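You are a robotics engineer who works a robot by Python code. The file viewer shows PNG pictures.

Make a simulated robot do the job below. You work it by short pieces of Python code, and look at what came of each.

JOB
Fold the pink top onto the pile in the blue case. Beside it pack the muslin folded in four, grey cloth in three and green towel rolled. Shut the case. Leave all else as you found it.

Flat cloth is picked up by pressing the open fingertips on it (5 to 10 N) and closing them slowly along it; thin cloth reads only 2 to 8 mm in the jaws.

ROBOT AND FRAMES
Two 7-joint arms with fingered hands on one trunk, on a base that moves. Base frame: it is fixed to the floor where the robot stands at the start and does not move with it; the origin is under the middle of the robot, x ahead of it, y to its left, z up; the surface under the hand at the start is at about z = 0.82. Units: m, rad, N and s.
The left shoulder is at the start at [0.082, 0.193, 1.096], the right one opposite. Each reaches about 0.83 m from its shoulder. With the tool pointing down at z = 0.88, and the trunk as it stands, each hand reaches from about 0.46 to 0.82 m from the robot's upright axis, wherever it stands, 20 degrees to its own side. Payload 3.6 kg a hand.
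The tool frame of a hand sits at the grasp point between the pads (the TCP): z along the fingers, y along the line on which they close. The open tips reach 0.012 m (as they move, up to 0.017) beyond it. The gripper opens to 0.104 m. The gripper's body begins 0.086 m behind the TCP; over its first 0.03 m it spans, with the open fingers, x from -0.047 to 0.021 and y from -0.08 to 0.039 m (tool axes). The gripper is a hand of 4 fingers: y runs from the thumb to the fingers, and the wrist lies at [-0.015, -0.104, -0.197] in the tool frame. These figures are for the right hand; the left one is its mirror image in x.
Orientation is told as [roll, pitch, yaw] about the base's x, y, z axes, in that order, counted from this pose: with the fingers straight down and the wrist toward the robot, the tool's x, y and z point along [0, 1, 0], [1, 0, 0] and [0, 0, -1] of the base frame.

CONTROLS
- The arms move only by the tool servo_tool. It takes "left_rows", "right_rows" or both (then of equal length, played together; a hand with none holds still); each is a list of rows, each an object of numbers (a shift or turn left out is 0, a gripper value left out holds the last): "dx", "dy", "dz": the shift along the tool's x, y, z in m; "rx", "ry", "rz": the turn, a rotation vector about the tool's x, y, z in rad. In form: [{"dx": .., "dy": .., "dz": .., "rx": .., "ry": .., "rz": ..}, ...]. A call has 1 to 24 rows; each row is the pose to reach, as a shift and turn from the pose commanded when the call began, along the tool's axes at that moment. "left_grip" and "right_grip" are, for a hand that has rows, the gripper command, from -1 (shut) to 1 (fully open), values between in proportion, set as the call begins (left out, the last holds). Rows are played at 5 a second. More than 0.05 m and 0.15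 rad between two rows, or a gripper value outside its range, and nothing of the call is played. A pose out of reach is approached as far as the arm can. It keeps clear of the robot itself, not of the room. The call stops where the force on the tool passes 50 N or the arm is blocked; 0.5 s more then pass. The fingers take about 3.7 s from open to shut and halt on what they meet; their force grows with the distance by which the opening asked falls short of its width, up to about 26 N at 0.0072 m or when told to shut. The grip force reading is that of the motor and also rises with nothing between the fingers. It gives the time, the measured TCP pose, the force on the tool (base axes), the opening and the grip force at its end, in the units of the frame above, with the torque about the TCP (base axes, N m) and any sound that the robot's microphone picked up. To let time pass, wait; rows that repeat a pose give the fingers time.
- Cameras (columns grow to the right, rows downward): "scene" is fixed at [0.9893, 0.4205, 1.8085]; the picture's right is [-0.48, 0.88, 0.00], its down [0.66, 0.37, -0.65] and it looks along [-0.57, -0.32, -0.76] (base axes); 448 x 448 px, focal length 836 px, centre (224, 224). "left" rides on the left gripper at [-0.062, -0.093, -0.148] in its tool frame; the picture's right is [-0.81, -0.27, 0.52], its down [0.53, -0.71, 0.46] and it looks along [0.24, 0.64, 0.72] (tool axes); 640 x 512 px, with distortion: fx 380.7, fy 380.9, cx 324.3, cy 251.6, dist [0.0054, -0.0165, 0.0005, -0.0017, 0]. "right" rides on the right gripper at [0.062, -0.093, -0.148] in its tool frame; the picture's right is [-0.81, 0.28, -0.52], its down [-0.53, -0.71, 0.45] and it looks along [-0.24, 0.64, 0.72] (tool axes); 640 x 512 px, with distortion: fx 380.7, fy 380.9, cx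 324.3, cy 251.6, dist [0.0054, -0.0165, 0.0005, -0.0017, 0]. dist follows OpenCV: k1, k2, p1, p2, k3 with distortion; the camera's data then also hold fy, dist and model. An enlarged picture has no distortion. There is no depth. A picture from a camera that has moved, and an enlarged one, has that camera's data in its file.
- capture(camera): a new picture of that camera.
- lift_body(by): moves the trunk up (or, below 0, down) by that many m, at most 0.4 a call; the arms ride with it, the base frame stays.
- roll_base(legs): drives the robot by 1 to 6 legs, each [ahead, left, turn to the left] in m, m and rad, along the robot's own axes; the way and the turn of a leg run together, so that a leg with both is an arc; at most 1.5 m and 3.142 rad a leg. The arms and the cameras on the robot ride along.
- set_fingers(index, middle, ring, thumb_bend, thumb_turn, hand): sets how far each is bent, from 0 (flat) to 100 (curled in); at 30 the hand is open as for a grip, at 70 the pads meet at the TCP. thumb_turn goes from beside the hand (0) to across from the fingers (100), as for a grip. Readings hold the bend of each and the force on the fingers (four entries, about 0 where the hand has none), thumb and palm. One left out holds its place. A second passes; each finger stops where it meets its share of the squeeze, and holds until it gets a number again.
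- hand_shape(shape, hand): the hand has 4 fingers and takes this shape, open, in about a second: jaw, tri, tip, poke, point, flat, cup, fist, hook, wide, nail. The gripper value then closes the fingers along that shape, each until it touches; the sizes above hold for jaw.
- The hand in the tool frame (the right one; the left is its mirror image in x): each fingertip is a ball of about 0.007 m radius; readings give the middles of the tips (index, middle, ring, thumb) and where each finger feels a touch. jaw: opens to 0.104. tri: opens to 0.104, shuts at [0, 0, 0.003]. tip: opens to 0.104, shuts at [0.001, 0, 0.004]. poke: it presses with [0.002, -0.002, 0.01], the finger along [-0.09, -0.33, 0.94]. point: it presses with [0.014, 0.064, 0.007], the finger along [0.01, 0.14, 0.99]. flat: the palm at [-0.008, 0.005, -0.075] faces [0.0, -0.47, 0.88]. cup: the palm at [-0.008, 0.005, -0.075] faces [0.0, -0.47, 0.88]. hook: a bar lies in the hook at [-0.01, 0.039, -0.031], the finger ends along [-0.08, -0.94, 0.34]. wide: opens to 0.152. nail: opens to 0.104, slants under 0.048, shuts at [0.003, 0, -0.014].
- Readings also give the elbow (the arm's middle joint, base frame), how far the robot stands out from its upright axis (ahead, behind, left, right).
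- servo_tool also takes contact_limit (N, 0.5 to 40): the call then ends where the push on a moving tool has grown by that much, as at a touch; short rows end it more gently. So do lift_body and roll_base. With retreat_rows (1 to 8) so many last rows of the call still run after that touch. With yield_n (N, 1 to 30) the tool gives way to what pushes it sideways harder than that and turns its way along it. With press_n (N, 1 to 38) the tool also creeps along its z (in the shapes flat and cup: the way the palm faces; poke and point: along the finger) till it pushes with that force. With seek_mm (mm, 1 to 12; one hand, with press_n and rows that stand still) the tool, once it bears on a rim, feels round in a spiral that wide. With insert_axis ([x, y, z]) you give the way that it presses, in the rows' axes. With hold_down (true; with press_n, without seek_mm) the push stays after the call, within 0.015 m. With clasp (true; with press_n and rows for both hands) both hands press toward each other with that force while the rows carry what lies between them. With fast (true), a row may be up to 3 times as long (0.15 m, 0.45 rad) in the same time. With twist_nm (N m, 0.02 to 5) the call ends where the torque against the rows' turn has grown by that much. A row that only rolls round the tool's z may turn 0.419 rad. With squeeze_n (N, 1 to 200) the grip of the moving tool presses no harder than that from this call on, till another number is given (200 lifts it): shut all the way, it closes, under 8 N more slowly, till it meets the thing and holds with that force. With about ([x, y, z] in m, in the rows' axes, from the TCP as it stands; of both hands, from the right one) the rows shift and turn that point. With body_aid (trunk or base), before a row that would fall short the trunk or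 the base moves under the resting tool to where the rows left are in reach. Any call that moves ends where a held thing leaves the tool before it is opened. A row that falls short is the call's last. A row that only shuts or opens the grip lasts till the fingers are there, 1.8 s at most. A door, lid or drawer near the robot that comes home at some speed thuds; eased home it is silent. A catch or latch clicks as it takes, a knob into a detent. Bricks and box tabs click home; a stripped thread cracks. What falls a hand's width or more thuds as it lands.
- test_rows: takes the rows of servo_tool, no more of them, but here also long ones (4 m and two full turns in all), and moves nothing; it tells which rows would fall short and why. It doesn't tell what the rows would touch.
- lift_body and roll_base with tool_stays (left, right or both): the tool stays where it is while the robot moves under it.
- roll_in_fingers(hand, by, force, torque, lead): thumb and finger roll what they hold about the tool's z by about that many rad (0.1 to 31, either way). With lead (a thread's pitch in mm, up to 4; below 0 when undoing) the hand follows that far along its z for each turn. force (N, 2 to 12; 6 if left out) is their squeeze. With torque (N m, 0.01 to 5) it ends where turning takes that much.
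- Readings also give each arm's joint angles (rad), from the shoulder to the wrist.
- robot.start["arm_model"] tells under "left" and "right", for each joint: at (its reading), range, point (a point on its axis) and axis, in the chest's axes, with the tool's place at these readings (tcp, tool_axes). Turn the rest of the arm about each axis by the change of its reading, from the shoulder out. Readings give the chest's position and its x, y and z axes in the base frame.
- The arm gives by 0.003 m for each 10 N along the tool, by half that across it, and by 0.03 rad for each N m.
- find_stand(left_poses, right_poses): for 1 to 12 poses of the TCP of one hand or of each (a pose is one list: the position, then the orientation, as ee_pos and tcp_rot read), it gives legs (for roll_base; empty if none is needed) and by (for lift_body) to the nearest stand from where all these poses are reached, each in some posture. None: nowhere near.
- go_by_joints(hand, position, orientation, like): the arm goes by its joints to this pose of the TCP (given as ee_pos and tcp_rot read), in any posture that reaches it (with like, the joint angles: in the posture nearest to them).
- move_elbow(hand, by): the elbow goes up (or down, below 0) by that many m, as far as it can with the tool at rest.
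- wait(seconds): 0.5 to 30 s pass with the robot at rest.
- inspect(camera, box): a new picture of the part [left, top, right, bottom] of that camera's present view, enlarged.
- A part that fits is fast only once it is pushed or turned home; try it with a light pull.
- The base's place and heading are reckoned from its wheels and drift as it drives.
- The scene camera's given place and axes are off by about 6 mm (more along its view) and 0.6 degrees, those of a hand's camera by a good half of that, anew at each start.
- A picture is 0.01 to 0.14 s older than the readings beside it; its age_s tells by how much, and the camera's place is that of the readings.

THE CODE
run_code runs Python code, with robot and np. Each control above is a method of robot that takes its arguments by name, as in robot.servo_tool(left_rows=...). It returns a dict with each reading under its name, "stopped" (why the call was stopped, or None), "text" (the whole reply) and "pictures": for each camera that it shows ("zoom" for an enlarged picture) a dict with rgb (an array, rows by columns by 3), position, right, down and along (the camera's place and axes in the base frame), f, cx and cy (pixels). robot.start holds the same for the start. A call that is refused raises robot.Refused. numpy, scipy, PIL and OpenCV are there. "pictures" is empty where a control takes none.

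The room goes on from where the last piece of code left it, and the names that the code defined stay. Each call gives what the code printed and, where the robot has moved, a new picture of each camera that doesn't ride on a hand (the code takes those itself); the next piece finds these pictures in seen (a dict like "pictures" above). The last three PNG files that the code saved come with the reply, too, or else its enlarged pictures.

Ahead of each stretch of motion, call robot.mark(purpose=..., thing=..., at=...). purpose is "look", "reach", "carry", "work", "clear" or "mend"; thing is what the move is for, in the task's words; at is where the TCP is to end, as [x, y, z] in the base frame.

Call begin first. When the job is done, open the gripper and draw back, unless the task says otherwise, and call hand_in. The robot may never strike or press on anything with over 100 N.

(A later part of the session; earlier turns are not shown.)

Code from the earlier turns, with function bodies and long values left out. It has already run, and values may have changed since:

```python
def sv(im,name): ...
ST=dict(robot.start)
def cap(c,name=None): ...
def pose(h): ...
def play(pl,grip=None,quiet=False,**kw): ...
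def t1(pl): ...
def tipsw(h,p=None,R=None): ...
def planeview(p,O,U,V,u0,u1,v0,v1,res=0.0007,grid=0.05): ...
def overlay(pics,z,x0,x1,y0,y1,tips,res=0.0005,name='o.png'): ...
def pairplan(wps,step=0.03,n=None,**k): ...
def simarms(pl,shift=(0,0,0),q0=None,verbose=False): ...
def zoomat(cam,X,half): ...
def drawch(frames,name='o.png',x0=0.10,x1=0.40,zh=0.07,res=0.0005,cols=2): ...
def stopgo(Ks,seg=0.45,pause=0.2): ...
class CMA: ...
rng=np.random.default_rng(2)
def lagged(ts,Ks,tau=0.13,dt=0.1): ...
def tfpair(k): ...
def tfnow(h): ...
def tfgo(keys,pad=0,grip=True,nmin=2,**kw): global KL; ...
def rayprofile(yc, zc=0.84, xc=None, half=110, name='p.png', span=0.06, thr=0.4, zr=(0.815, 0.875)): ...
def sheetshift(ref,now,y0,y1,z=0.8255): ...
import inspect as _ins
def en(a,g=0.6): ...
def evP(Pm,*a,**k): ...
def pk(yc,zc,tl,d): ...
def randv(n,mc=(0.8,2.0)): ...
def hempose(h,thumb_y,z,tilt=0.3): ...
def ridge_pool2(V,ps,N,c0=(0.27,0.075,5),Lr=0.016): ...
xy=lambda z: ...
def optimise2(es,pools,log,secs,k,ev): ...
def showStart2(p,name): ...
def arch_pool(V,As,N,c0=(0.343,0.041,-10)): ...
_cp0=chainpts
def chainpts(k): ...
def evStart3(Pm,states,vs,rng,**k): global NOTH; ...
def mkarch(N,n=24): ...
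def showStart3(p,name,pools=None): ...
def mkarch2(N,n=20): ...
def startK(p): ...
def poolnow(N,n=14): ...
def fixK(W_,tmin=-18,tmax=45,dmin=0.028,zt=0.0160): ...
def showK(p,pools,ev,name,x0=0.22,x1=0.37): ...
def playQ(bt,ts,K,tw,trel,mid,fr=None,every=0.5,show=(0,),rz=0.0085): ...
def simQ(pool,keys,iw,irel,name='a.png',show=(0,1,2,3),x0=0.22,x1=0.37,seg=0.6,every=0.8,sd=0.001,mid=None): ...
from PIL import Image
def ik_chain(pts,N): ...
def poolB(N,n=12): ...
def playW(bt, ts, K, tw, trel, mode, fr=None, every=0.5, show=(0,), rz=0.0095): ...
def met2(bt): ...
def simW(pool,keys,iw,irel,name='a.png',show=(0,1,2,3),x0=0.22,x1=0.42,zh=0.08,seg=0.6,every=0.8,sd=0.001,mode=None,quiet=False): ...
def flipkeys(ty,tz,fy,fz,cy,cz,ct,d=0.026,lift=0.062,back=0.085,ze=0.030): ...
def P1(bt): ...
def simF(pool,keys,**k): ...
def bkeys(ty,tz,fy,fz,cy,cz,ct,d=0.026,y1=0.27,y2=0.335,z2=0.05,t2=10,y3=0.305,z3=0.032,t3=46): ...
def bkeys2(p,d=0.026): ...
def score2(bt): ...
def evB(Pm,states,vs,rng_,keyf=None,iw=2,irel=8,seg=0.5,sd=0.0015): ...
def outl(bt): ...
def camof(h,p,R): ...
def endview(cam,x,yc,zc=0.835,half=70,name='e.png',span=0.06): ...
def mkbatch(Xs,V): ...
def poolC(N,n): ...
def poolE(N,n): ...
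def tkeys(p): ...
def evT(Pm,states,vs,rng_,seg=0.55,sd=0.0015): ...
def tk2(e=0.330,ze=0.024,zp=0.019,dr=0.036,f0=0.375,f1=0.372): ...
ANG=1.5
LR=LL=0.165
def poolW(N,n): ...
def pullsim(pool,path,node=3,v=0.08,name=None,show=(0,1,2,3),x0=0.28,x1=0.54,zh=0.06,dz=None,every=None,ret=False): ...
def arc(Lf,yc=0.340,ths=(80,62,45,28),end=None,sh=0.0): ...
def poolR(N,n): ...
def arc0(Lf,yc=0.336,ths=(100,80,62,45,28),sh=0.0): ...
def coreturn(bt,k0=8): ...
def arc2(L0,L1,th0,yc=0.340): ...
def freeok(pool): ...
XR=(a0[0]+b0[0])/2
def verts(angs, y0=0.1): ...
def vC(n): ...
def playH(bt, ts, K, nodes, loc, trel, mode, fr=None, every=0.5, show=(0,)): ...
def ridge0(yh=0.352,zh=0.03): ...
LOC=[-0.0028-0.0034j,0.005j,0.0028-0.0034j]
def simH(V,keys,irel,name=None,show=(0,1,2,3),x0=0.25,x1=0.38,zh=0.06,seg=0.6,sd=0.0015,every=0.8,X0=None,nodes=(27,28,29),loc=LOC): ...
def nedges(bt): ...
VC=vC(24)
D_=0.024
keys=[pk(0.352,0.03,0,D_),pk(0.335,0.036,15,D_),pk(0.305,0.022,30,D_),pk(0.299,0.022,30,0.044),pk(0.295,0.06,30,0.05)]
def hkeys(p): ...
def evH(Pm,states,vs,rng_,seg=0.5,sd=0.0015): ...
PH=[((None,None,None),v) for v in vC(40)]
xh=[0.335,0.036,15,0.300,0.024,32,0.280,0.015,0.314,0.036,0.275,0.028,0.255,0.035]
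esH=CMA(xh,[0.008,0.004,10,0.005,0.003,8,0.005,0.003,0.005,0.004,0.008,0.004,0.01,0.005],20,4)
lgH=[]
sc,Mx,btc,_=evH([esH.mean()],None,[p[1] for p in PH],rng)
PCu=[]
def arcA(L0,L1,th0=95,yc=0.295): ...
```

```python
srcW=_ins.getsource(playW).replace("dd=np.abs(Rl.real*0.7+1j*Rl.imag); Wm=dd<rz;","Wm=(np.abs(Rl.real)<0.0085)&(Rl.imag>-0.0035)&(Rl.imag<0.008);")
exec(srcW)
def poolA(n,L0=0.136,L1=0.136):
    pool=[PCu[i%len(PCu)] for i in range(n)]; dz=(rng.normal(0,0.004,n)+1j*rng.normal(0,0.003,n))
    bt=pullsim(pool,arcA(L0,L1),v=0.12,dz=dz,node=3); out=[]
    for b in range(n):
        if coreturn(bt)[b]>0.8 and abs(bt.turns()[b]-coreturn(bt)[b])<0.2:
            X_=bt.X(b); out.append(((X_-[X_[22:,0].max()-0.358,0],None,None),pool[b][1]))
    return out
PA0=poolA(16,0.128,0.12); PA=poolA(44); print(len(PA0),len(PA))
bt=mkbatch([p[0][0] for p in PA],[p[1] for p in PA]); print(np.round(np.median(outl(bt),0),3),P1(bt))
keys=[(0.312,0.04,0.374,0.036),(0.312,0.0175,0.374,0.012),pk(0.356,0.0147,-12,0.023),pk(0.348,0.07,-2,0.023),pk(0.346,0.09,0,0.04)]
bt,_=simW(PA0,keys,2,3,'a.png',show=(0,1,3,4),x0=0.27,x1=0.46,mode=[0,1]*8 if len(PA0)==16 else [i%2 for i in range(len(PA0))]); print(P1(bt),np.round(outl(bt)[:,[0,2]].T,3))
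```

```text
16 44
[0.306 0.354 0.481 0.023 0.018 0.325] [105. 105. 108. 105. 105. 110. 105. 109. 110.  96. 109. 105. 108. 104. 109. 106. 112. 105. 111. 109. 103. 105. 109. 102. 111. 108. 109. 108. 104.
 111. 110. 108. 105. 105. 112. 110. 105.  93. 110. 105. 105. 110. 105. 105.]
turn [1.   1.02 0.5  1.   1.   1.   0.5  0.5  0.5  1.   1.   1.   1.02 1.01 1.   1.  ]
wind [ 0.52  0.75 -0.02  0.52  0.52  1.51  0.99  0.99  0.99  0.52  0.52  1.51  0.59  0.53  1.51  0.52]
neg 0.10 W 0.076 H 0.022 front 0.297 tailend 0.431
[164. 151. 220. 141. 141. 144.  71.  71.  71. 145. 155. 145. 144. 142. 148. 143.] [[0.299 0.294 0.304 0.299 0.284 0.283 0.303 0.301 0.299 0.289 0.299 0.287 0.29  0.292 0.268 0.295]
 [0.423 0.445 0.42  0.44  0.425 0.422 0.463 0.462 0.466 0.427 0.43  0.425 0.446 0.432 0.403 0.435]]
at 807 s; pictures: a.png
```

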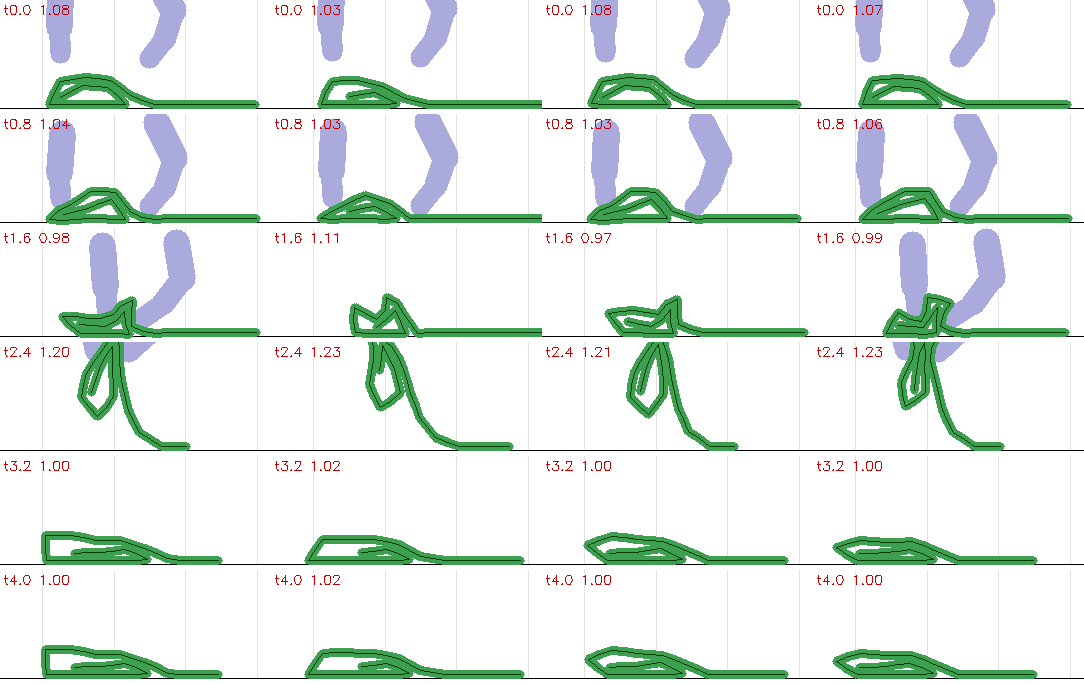

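```python
def bkeys3(p,d=0.024):
    ty,tz,fy,cy,cz,ct,y2,z2,t2,y3,z3,t3,y4,z4,t4,ty5,tz5,fy5,fz5=p
    ty=min(ty,0.345); tz=np.clip(tz,0.010,0.0175) if ty>0.297 else max(tz,0.010); fy=np.clip(fy,0.366,0.39); fz=0.0113; ct=np.clip(ct,-12,15); cz=np.clip(cz,0.0113+abs(np.sin(np.radians(ct)))*d/2,0.02)
    t2,t3,t4=np.clip([t2,t3,t4],-10,48); z2=max(z2,0.03); z3=max(z3,0.026); z4=max(z4,0.022)
    y1=0.255; K5=np.array([y4+ty5,max(z4+tz5,0.010),y4+fy5,max(z4+fz5,0.012)]); D=(K5[2]-K5[0])+1j*(K5[3]-K5[1]); d5=np.clip(abs(D),0.036,0.065); t5=np.clip(np.degrees(np.angle(D)),t4-25,48); c5=((K5[0]+K5[2])/2,max((K5[1]+K5[3])/2,0.0095+d5/2*abs(np.sin(np.radians(t5)))))
    return [(ty,0.04,fy,0.04+fz-tz),(ty,tz,fy,fz),pk(cy,cz,ct,d),pk(cy-0.02,0.09,0,d),pk(y1-0.02,0.15,0,d),pk(y1+0.035,0.09,0,d),pk(y2,z2,t2,d),pk(y3,z3,t3,d),pk(y4,z4,t4,d),pk(*c5,t5,d5),pk(c5[0]-0.008,0.085,t5,d5)]
def evB3(Pm,states,vs,rng_,seg=0.5,sd=0.0015):
    Xs=[];Ks=[];V=[];mode=[]; nz=[rng_.normal(0,sd,2)[[0,1,0,1]]*[1.5,0.6,1.5,0.6] for _ in vs]
    for p in Pm:
        k=np.array(bkeys3(p))
        for i,((X,_,_),v,z) in enumerate(zip(states,vs,nz)): Xs.append(X); Ks.append(k+z); V.append(v); mode.append(i%2)
    Ks=np.array(Ks); Ks=np.concatenate([Ks,Ks[:,-1:]],1); ts,KK=stopgo(Ks,seg,0.1); bt=mkbatch(Xs,V)
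    playW(bt,*lagged(ts,KK,0.08),2*(seg+0.1)-0.02,8*(seg+0.1)+0.05,mode); sc,Mx,W=score2(bt); sc=sc-np.clip(P1(bt)-110,0,80)/150
    return sc.reshape(len(Pm),-1),Mx,bt,Ks
sg3=[0.008,0.002,0.004,0.005,0.002,5,0.01,0.006,12,0.01,0.005,10,0.01,0.004,8,0.004,0.003,0.004,0.004]
xa3=[0.313,0.016,0.374,0.354,0.0145,-8,0.316,0.064,6,0.319,0.050,42,0.269,0.024,47,-0.018,-0.008,0.014,0.022]
xb3=[0.292,0.012,0.374,0.345,0.0125,-3,0.316,0.060,6,0.325,0.040,30,0.300,0.028,47,-0.018,-0.008,0.014,0.022]
esA=CMA(xa3,sg3,20,1); lgA=[]; optimise2(esA,[PA],lgA,285,8,evB3); print(np.round(esA.mean(),4),lgA[::4])
```

```text
34 0.87 [(1.21, 1.44), (1.31, 1.66), (1.31, 1.5), (1.23, 1.57), (1.24, 1.43), (1.2, 1.34)]
[ 0.3135  0.0158  0.3853  0.3487  0.0078 -0.4858  0.3046  0.0466  5.2503  0.3381  0.0593 11.8376  0.235   0.0067 64.5218 -0.0283 -0.0131  0.0185
  0.0327] [(0.6, 1.25), (1.06, 1.34), (0.89, 1.28), (1.02, 1.39), (1.07, 1.41), (1.06, 1.43), (1.05, 1.41), (1.21, 1.44), (1.24, 1.43)]
at 807 s; pictures: none, as the robot has not moved
```

```python
esB=CMA(xb3,sg3,20,2); lgB=[]; optimise2(esB,[PA],lgB,285,8,evB3); print(np.round(esB.mean(),4),lgB[::4])
```

```text
36 1.21 [(1.1, 1.45), (1.26, 1.81), (1.24, 1.81), (0.86, 1.35), (0.77, 1.33), (1.2, 1.66)]
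[ 0.3089  0.0176  0.3722  0.3502  0.0078  2.7704  0.3355  0.0699 15.539   0.2647  0.0251 38.6075  0.2292  0.0155 35.5728 -0.0336 -0.016   0.002
  0.0174] [(0.72, 1.04), (0.53, 0.91), (0.81, 1.25), (1.11, 1.31), (1.08, 1.24), (1.21, 1.42), (1.27, 1.5), (1.09, 1.34), (1.24, 1.81)]
at 807 s; pictures: none, as the robot has not moved
```

```python
for es,nm in ((esA,'a.png'),(esB,'b.png')):
    sc,Mx,bt,_=evB3([es.mean()],[p[0] for p in PA],[p[1] for p in PA],rng); print(np.round(Mx[:,0],1),P1(bt),np.round(np.median(np.ptp(bt.Z.real,axis=1)),3))
    bt,_=simW(PA[:8],bkeys3(es.mean()),2,8,nm,show=(0,1,2,3),x0=0.2,x1=0.40,zh=0.062,mode=[0,1]*4,quiet=True); im=np.array(Image.open(nm)); h=im.shape[0]//12; sv(np.vstack([im[h:4*h],im[6*h:11*h]]),nm)
```

```text
[1.5 1.6 2.  1.9 1.6 1.5 1.6 1.5 2.  1.5 1.5 1.5 1.6 2.  1.6 1.5 1.5 1.5 1.5 2.  1.  1.5 1.9 2.  1.5 1.9 1.9 2.  1.9 1.5 1.5 2.  1.9 2.  1.5 1.5 1.8
 1.6 1.9 1.4 1.9 1.6 1.5 1.9] [115. 120.  88.  96. 122. 126. 122. 127.  88. 136. 116. 137. 124.  95. 121. 136. 122. 130. 119.  91. 171. 130.  96.  91. 123.  96.  96.  90.  96.
 147. 145.  91. 103.  90. 126. 126. 112. 106.  80. 117.  96. 120. 135.  96.] 0.079
[2.  2.  2.  2.  2.  1.6 1.6 1.5 2.  1.4 2.  2.  2.  1.5 2.  2.  1.5 0.5 2.  2.  1.3 0.5 1.9 2.  2.  1.9 2.  2.  2.  1.5 2.  1.5 1.5 1.5 2.1 1.5 1.
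 1.9 2.  1.5 2.  2.  2.  1.9] [ 87.  83.  88.  87.  90. 111. 122. 128.  89. 126.  86.  86.  82. 122.  84.  87. 124. 104.  87.  90. 133. 140. 103.  84.  89.  90.  90.  85.  89.
 126.  87. 112. 120. 120.  93. 123. 165.  78.  85. 123.  87.  90.  90.  88.] 0.076
at 807 s; pictures: a.png, b.png
```

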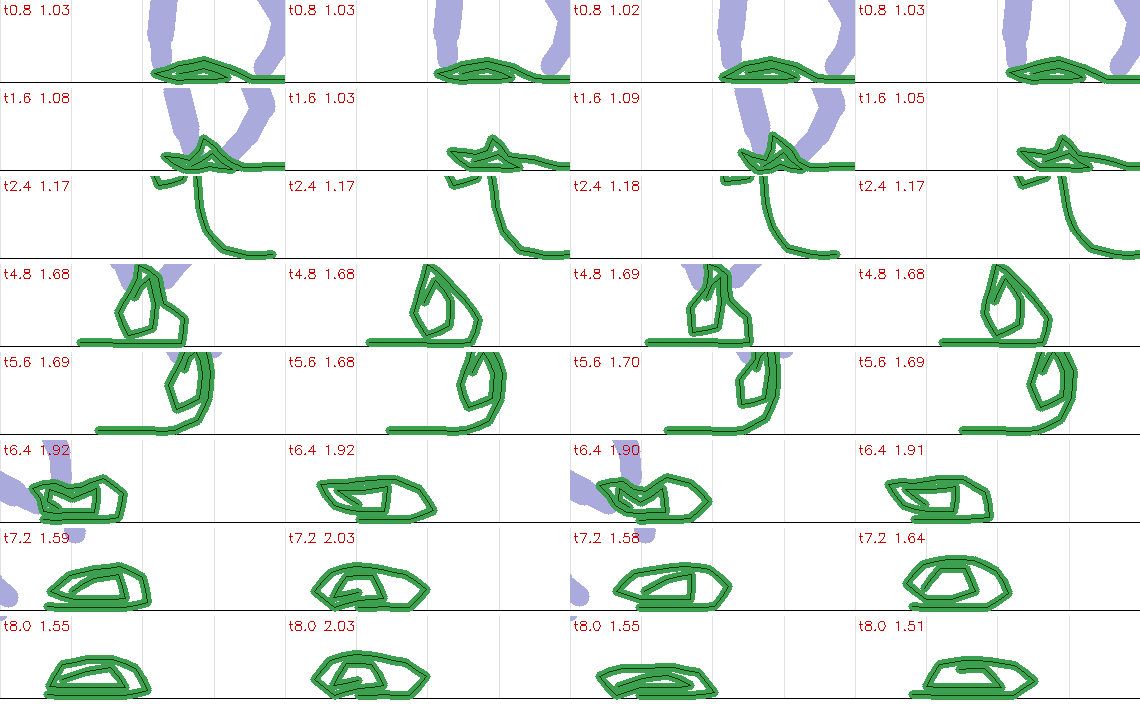

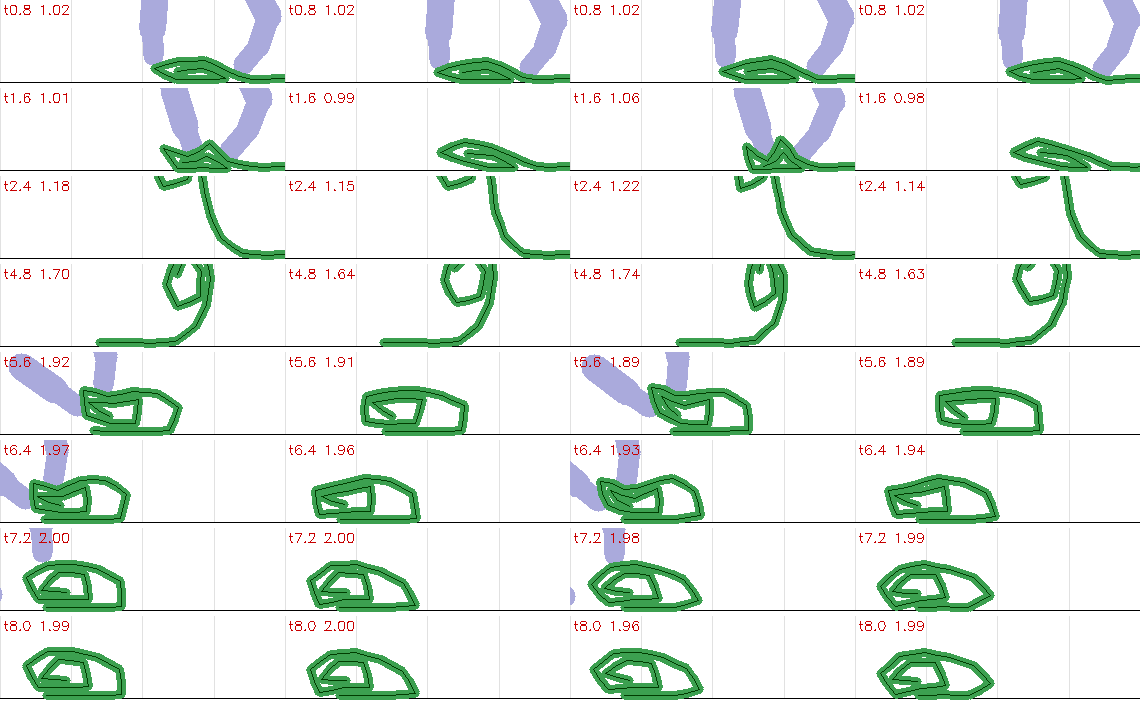

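```python
print(pose('left')[0],pose('right')[0],ST['left_gripper_force'],ST['right_gripper_force'],XR,ANG,LR)
LH=0.1642
plU=pairplan([([XR,0.275,1.00],1,LH,-6,8),([XR,0.20,1.065],0,LH,3,8),([XR,0.135,1.092],0,LH,6,8)],step=0.03); print(t1(plU),len(plU['left'])); simarms(plU)
print(np.round(hkeys(esH.mean()),4)); print(np.round(bkeys3(esB.mean()),4))
```

```text
[0.9116 0.2902 0.9502] [1.076  0.2965 0.9501] 25.5 25.9 0.9937 1.5 0.165
['every row is in reach'] 9
   left err 0.000 clear[case,tub,table] [0.141 0.547 0.214] elbow end [ 0.63 -0.02  1.15]
   right err 0.000 clear[case,tub,table] [0.485 0.183 0.212] elbow end [ 1.35 -0.04  1.14]
[[0.34   0.03   0.364  0.03  ]
 [0.3442 0.0404 0.368  0.0435]
 [0.2952 0.0216 0.3155 0.0343]
 [0.2732 0.0135 0.3258 0.0296]
 [0.2556 0.0197 0.3082 0.0357]
 [0.1845 0.0283 0.2371 0.0444]
 [0.1795 0.067  0.2321 0.083 ]]
[[0.3089 0.04   0.3722 0.0338]
 [0.3089 0.0175 0.3722 0.0113]
 [0.3382 0.0113 0.3622 0.0125]
 [0.3182 0.09   0.3422 0.09  ]
 [0.223  0.15   0.247  0.15  ]
 [0.278  0.09   0.302  0.09  ]
 [0.324  0.0667 0.3471 0.0731]
 [0.2553 0.0185 0.2741 0.0335]
 [0.2194 0.015  0.239  0.029 ]
 [0.1956 0.01   0.2312 0.0394]
 [0.1876 0.0703 0.2232 0.0997]]
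at 807 s; pictures: scene
```

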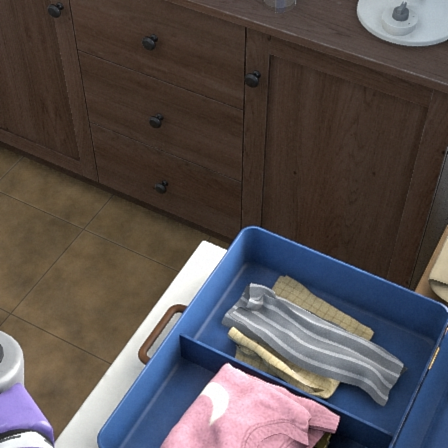

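```python
robot.mark(purpose='mend',thing='green towel',at=[0.9115,0.352,0.855])
plU=pairplan([([XR,0.275,1.00],1,LH,-6,8),([XR,0.20,1.062],0,LH,3,8),([XR,0.130,1.088],0,LH,6,8)],step=0.03); assert t1(plU)==['every row is in reach']
r=play(plU)
pl_=cap('left','l'); pr_=cap('right','r'); sv(np.hstack([en(pl_['rgb'],0.8),en(pr_['rgb'],0.8)]),'raw.png')
sv(np.hstack([planeview(p,np.array([XR,0.125,0.0]),[1,0,0],[0,0,1],-0.15,0.15,0.80,1.10,res=0.0006,grid=0.05) for p in (pl_,pr_)]),'o.png')
```

```text
t=809.0 stop=None
 left pos=[0.9111 0.1306 1.0882] rot=[ 0.6 -6.  82.1] F=[1.2, 0.3, 0.3] w=0.0000 gf=26.5 ff=[0.1, 0.1, 0.1, 0.0, 0.1, 0.0]
 right pos=[1.0763 0.1302 1.0875] rot=[-1.1 -6.2 98.1] F=[-1.4, 0.9, 0.6] w=0.0000 gf=26.3 ff=[0.1, 0.0, 0.0, 0.0, 0.1, 0.1]
at 810 s; pictures: scene, r.png, raw.png, o.png
```

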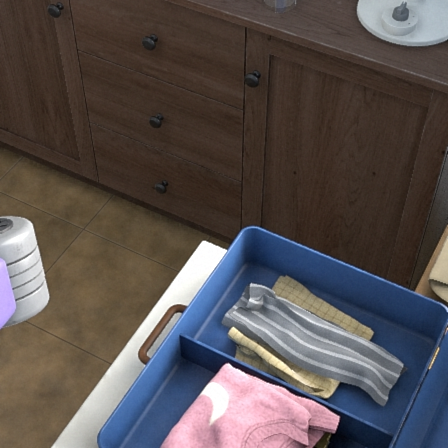

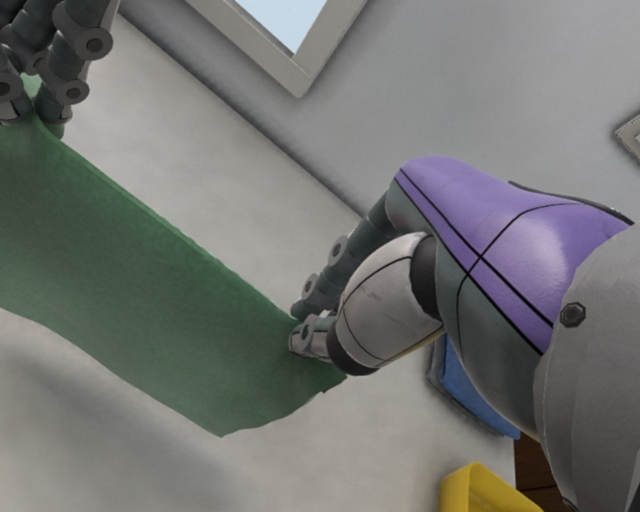

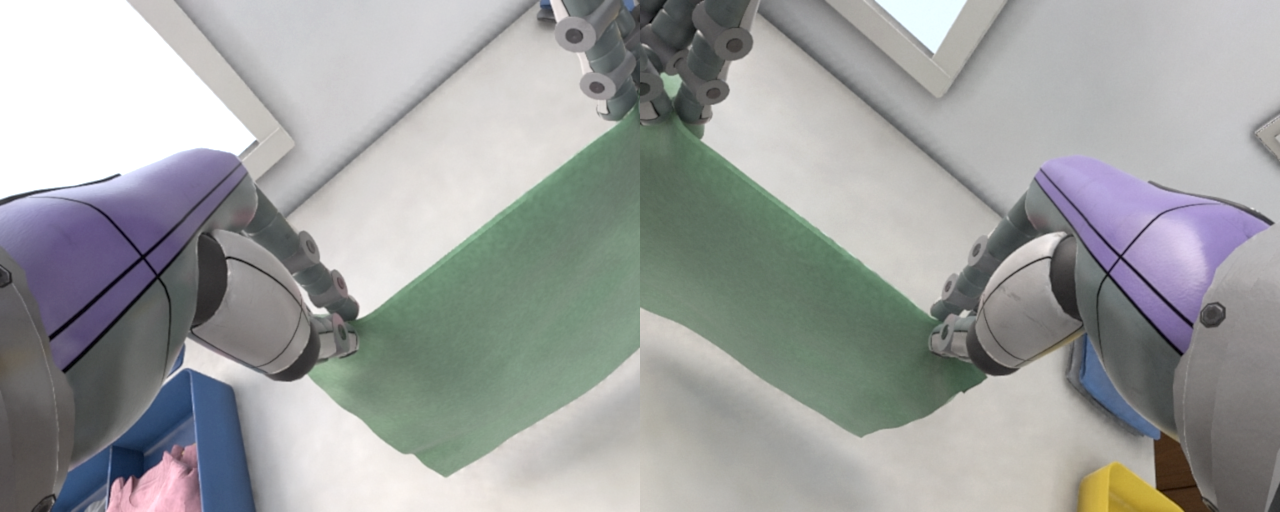

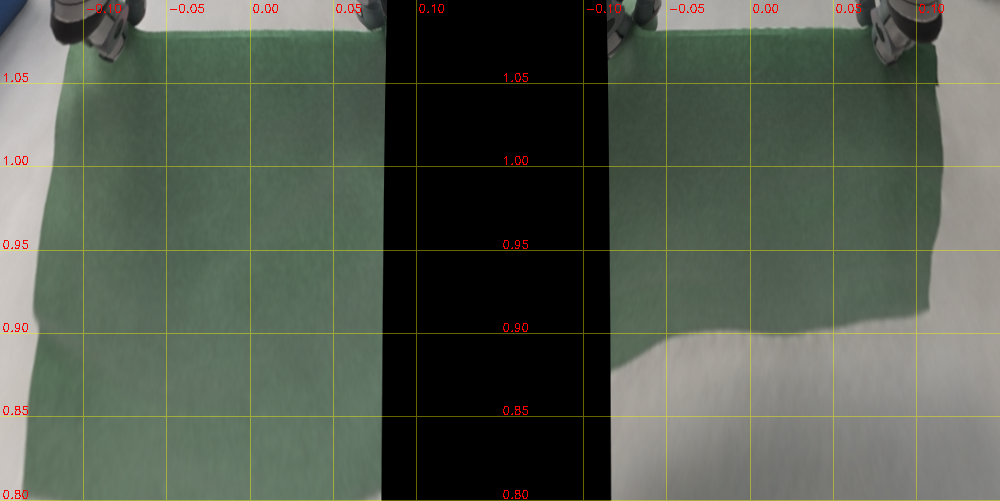

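```python
ims=[]
for i in range(2):
    pl_=cap('left','l'); pr_=cap('right','r')
    ims.append(np.hstack([planeview(p,np.array([XR,0.125,0.0]),[1,0,0],[0,0,1],-0.15,0.15,0.78,1.10,res=0.0008,grid=0.05) for p in (pl_,pr_)]))
sv(np.vstack(ims),'o.png')
```

```text
at 811 s; pictures: l.png, r.png, o.png
```

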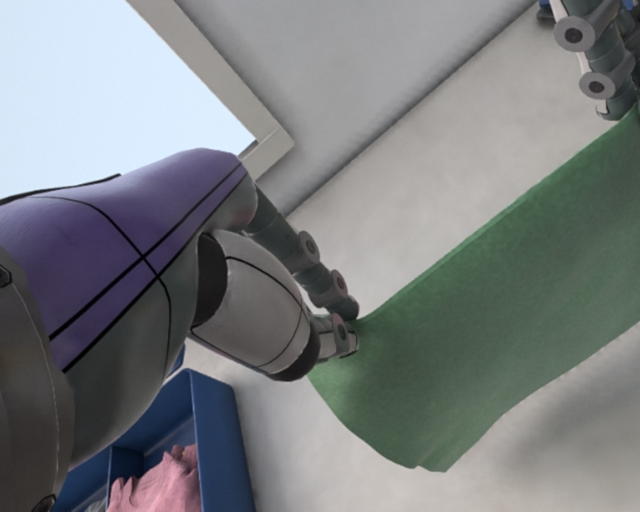

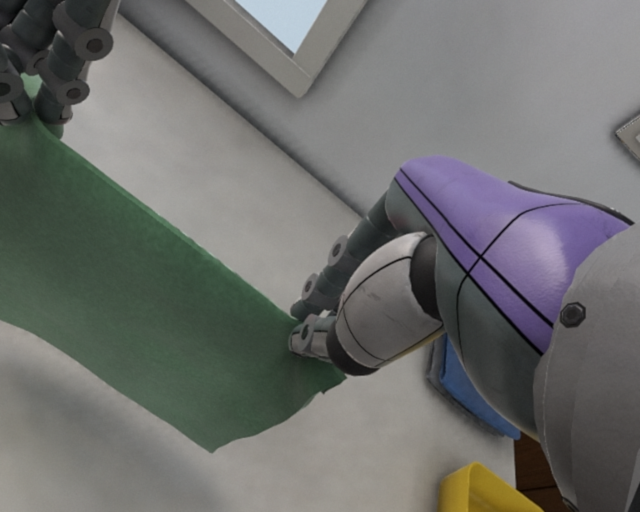

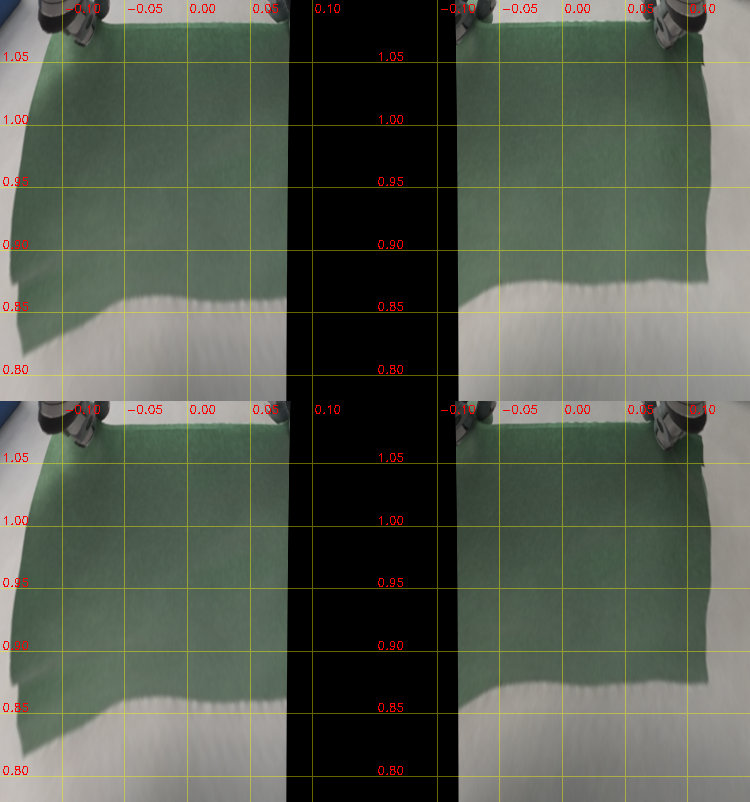

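```python
pl=pairplan([([XR,0.124,1.070],0,LH,6,8),([XR,0.163,1.036],0,LH,6,8),([XR,0.243,0.968],0,LH,3,8),([XR,0.315,0.902],0,LH,0,8),([XR,0.358,0.864],0,LH,2,8)],step=0.026); assert t1(pl)==['every row is in reach']; print(len(pl['left']))
r=play(pl)
pl_=cap('left','l'); pr_=cap('right','r'); sv(np.hstack([en(pl_['rgb'],0.8),en(pr_['rgb'],0.8)]),'raw.png')
overlay([pl_,pr_],0.827,XR-0.16,XR+0.16,0.24,0.42,[tipsw('left'),tipsw('right')],res=0.0005,name='o.png')
```

```text
14
t=814.5 stop=None
 left pos=[0.9116 0.3575 0.8633] rot=[ 0.6 -1.8 81.6] F=[0.5, -0.1, -0.1] w=0.0000 gf=25.6 ff=[0.1, 0.0, 0.1, 0.0, 0.1, 0.0]
 right pos=[1.0744 0.3566 0.8635] rot=[ 0.  -1.8 98.4] F=[-0.1, 0.5, 0.7] w=0.0000 gf=25.8 ff=[0.0, 0.0, 0.0, 0.0, 0.0, 0.0]
at 815 s; pictures: scene, r.png, raw.png, o.png
```

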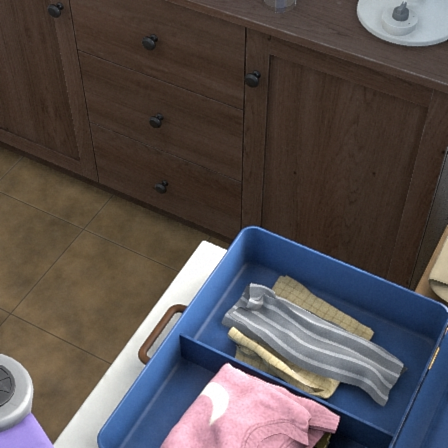

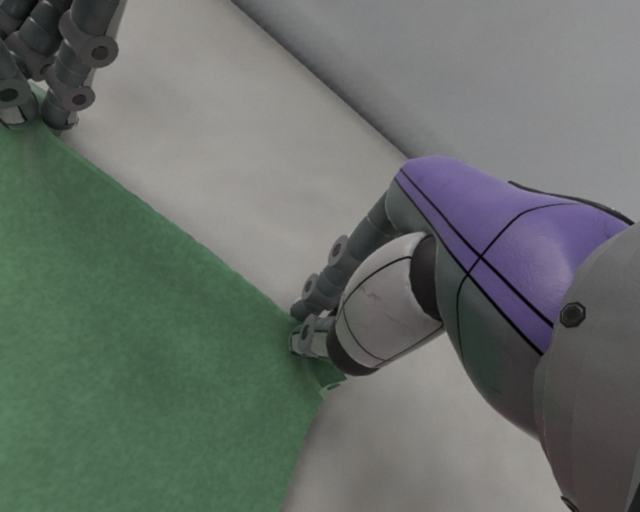

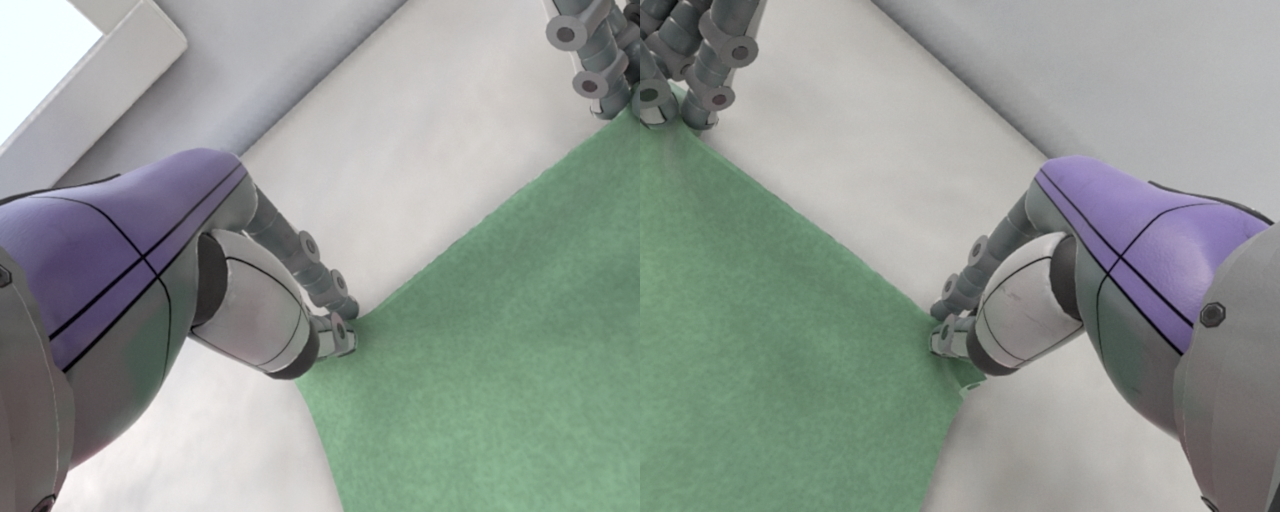

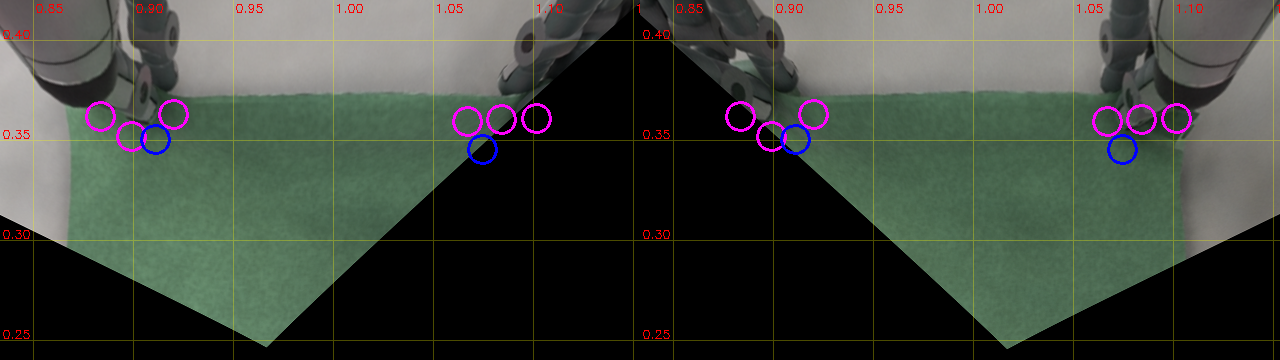

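```python
pts=rayprofile(0.325,0.838,0.993,half=130,span=0.06,name='p.png',thr=0.45); g_=pts[pts[:,3]>0.55]; print(np.round(g_[::5,1:3],4).tolist())
ref0=(pl_,pr_); print(tfnow('left'),tfnow('right'))
bt=simH(VC[:4],[pk(0.352,0.03,0,D_),pk(0.362,0.038,2,D_)],9); print(np.round(bt.X(1)[18::2],4).tolist())
```

```text
[[0.3365, 0.8469], [0.3342, 0.8399], [0.3317, 0.8364], [0.3293, 0.833], [0.3257, 0.8315], [0.3223, 0.8302], [0.3184, 0.8292], [0.3145, 0.8292], [0.3111, 0.8278], [0.3068, 0.8291], [0.3032, 0.8283], [0.2995, 0.8284], [0.296, 0.8276]]
[0.3501 0.039  0.3601 0.0386] [0.3453 0.0382 0.3593 0.0381]
[[0.2929, 0.0027], [0.3106, 0.0027], [0.3281, 0.0059], [0.3441, 0.0139], [0.3571, 0.026], [0.3628, 0.0428], [0.369, 0.0262]]
at 815 s; pictures: p.png
```

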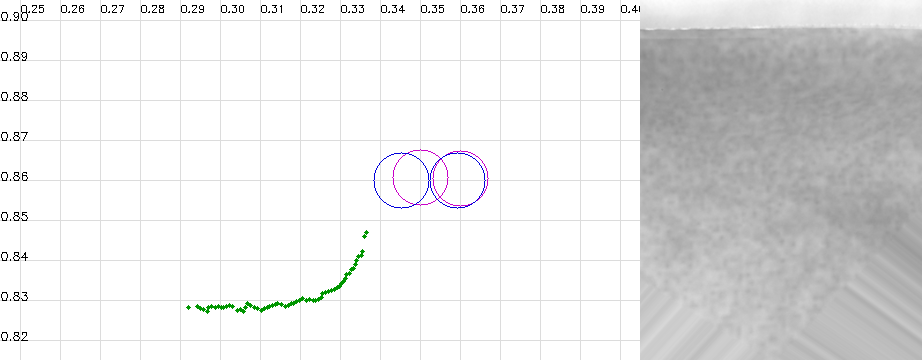

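```python
robot.mark(purpose='work',thing='green towel',at=[0.9115,0.303,0.853])
ANG=0.0; LR=LL=LH; XR=0.9930
a0,_=pose('left'); b0,_=pose('right'); Q,_,_=tfpair(pk(0.357,0.038,2,0.0152)); print(a0,Q['left'][0],b0,Q['right'][0])
KL=pk(0.357,0.038,2,0.0152)
r=tfgo([pk(0.335,0.039,14,0.0152),pk(0.305,0.0285,32,0.0152)],grip=False,pad=0)
pl_=cap('left','l'); pr_=cap('right','r'); sv(np.hstack([en(pl_['rgb'],0.8),en(pr_['rgb'],0.8)]),'raw.png')
overlay([pl_,pr_],0.835,XR-0.16,XR+0.16,0.22,0.40,[tipsw('left'),tipsw('right')],res=0.0005,name='o.png')
print(sheetshift(ref0,(pl_,pr_),0.275,0.292))
```

```text
[0.9116 0.3575 0.8633] [0.9109 0.3569 0.8634] [1.0744 0.3566 0.8635] [1.0751 0.3569 0.8634]
t=816.5 stop=None
  left [0.2998 0.0266 0.3084 0.0302] tilt 36 F [0.7, 0.6, -0.2] w 0.0000 gf 26.1
  right [0.2967 0.0235 0.3078 0.0297] tilt 35 F [-1.2, 1.0, 0.5] w 0.0000 gf 26.0
[(0.81, np.float64(0.0), np.float64(-0.0052)), (0.71, np.float64(-0.0004), np.float64(-0.006))]
at 817 s; pictures: scene, r.png, raw.png, o.png
```

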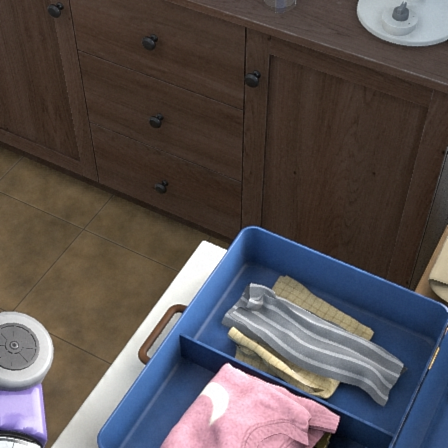

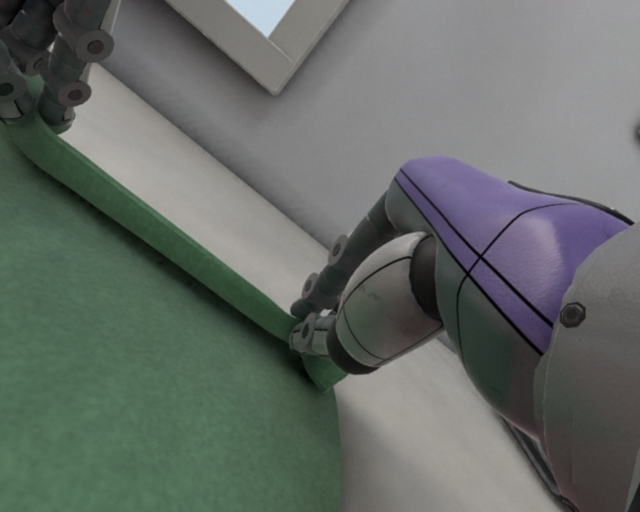

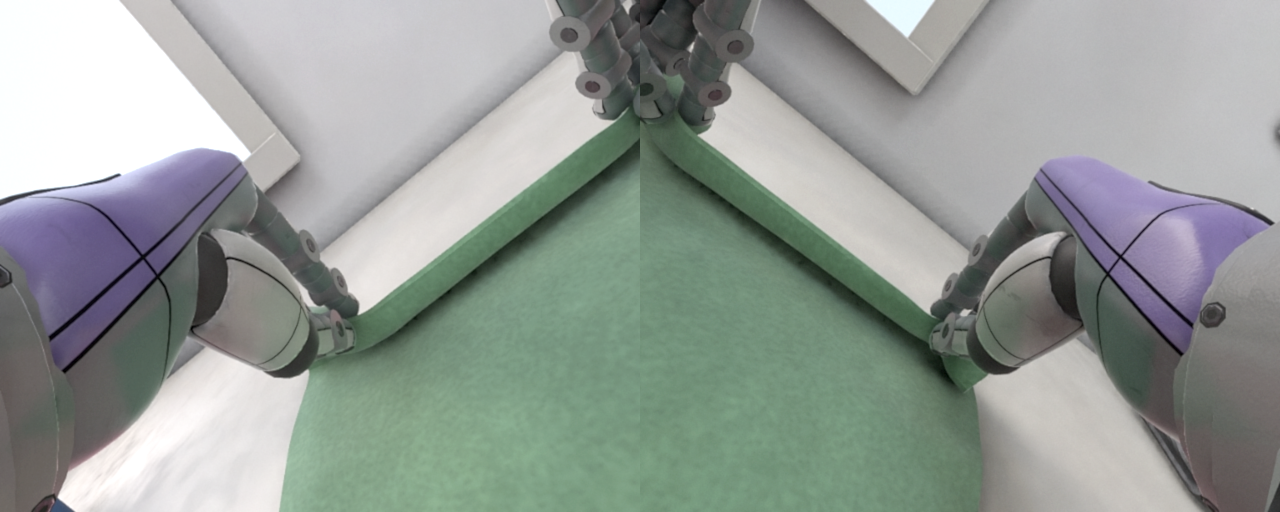

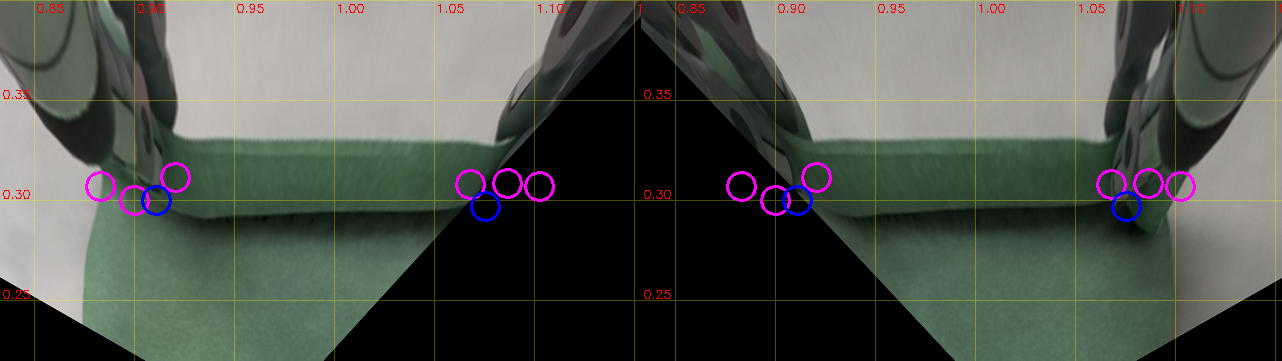

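```python
pts=rayprofile(0.28,0.835,0.993,half=130,span=0.05,name='p.png',thr=0.4)
za=zoomat('right',[1.10,0.305,0.838],50); zb=zoomat('left',[0.885,0.305,0.838],50); sv(np.hstack([en(zb['rgb'],0.7),en(za['rgb'],0.7)]),'raw.png')
```

```text
at 817 s; pictures: p.png, raw.png
```

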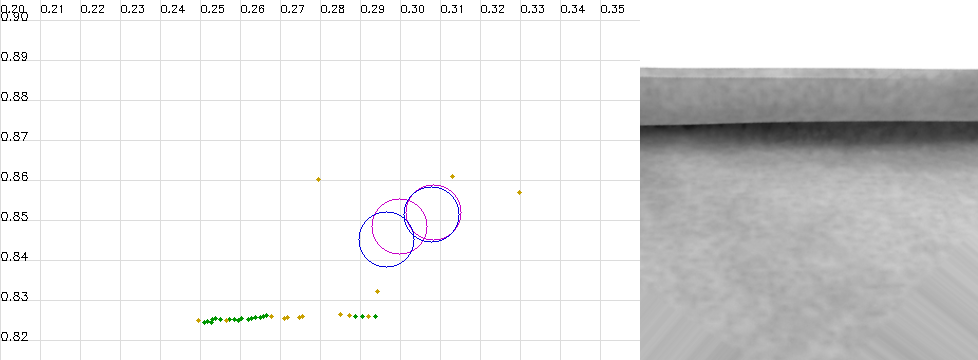

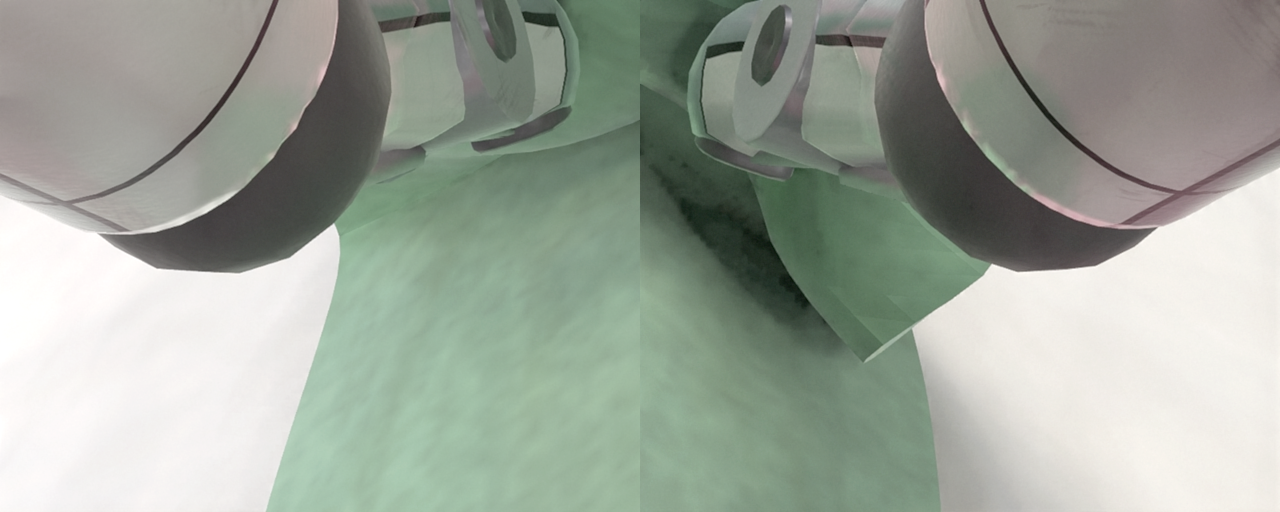

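```python
r=tfgo([(0.268,0.0160,0.320,0.0305)],pad=1)
pl_=cap('left','l'); pr_=cap('right','r'); sv(np.hstack([en(pl_['rgb'],0.8),en(pr_['rgb'],0.8)]),'raw.png')
overlay([pl_,pr_],0.833,XR-0.16,XR+0.16,0.20,0.38,[tipsw('left'),tipsw('right')],res=0.0005,name='o.png')
pts=rayprofile(0.305,0.838,0.993,half=130,span=0.05,name='p.png',thr=0.4)
```

```text
t=818.4 stop=None
  left [0.2675 0.0161 0.3199 0.0316] tilt 17 F [-0.1, 0.4, 0.1] w 0.0400 gf 0.2
  right [0.2687 0.0166 0.3199 0.031 ] tilt 17 F [0.3, 1.1, 0.7] w 0.0378 gf 0.1
at 818 s; pictures: scene, raw.png, o.png, p.png
```

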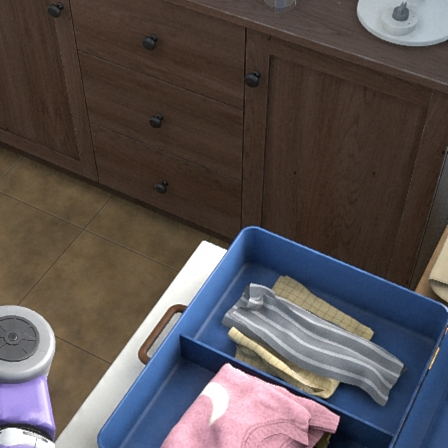

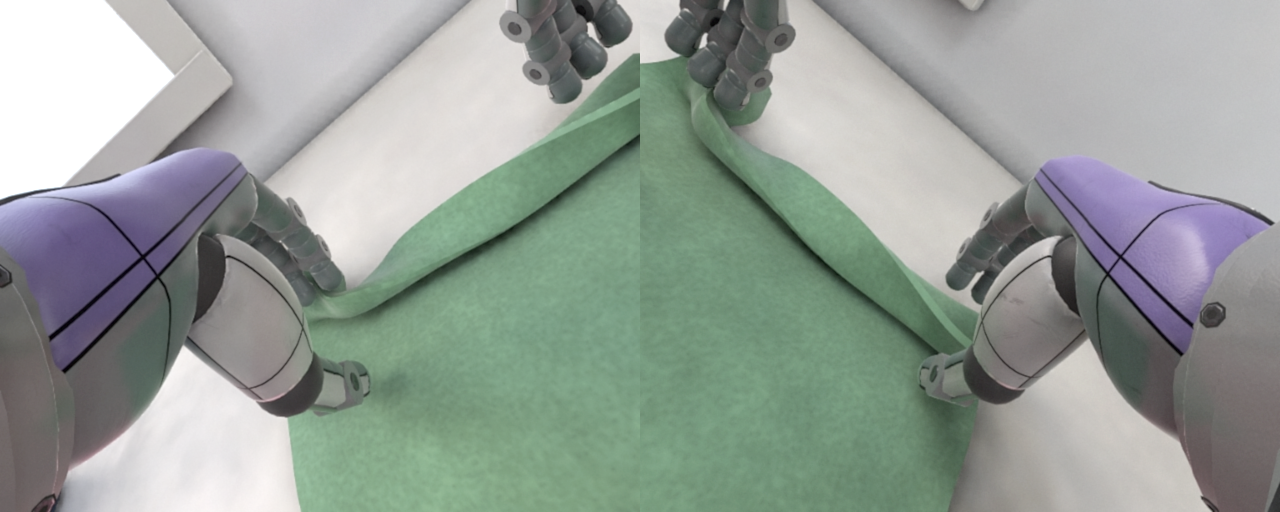

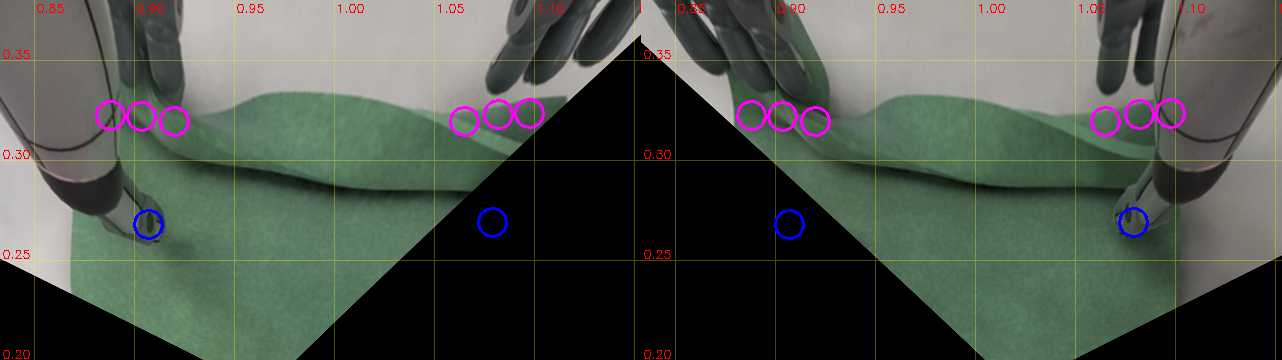

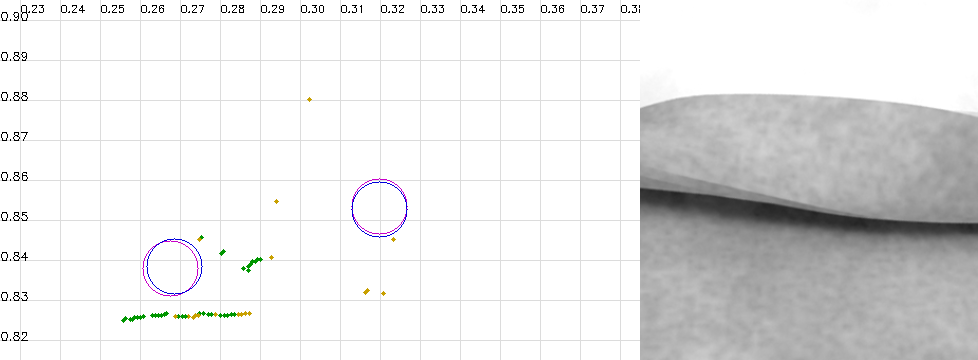

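```python
za=zoomat('right',[0.915,0.315,0.84],85); zb=zoomat('left',[1.06,0.305,0.84],85); zc=zoomat('left',[0.925,0.305,0.84],85); zd=zoomat('right',[1.06,0.30,0.84],85)
sv(np.vstack([np.hstack([en(za['rgb'],0.7),en(zb['rgb'],0.7)]),np.hstack([en(zc['rgb'],0.7),en(zd['rgb'],0.7)])]),'raw.png')
```

```text
at 818 s; pictures: raw.png
```

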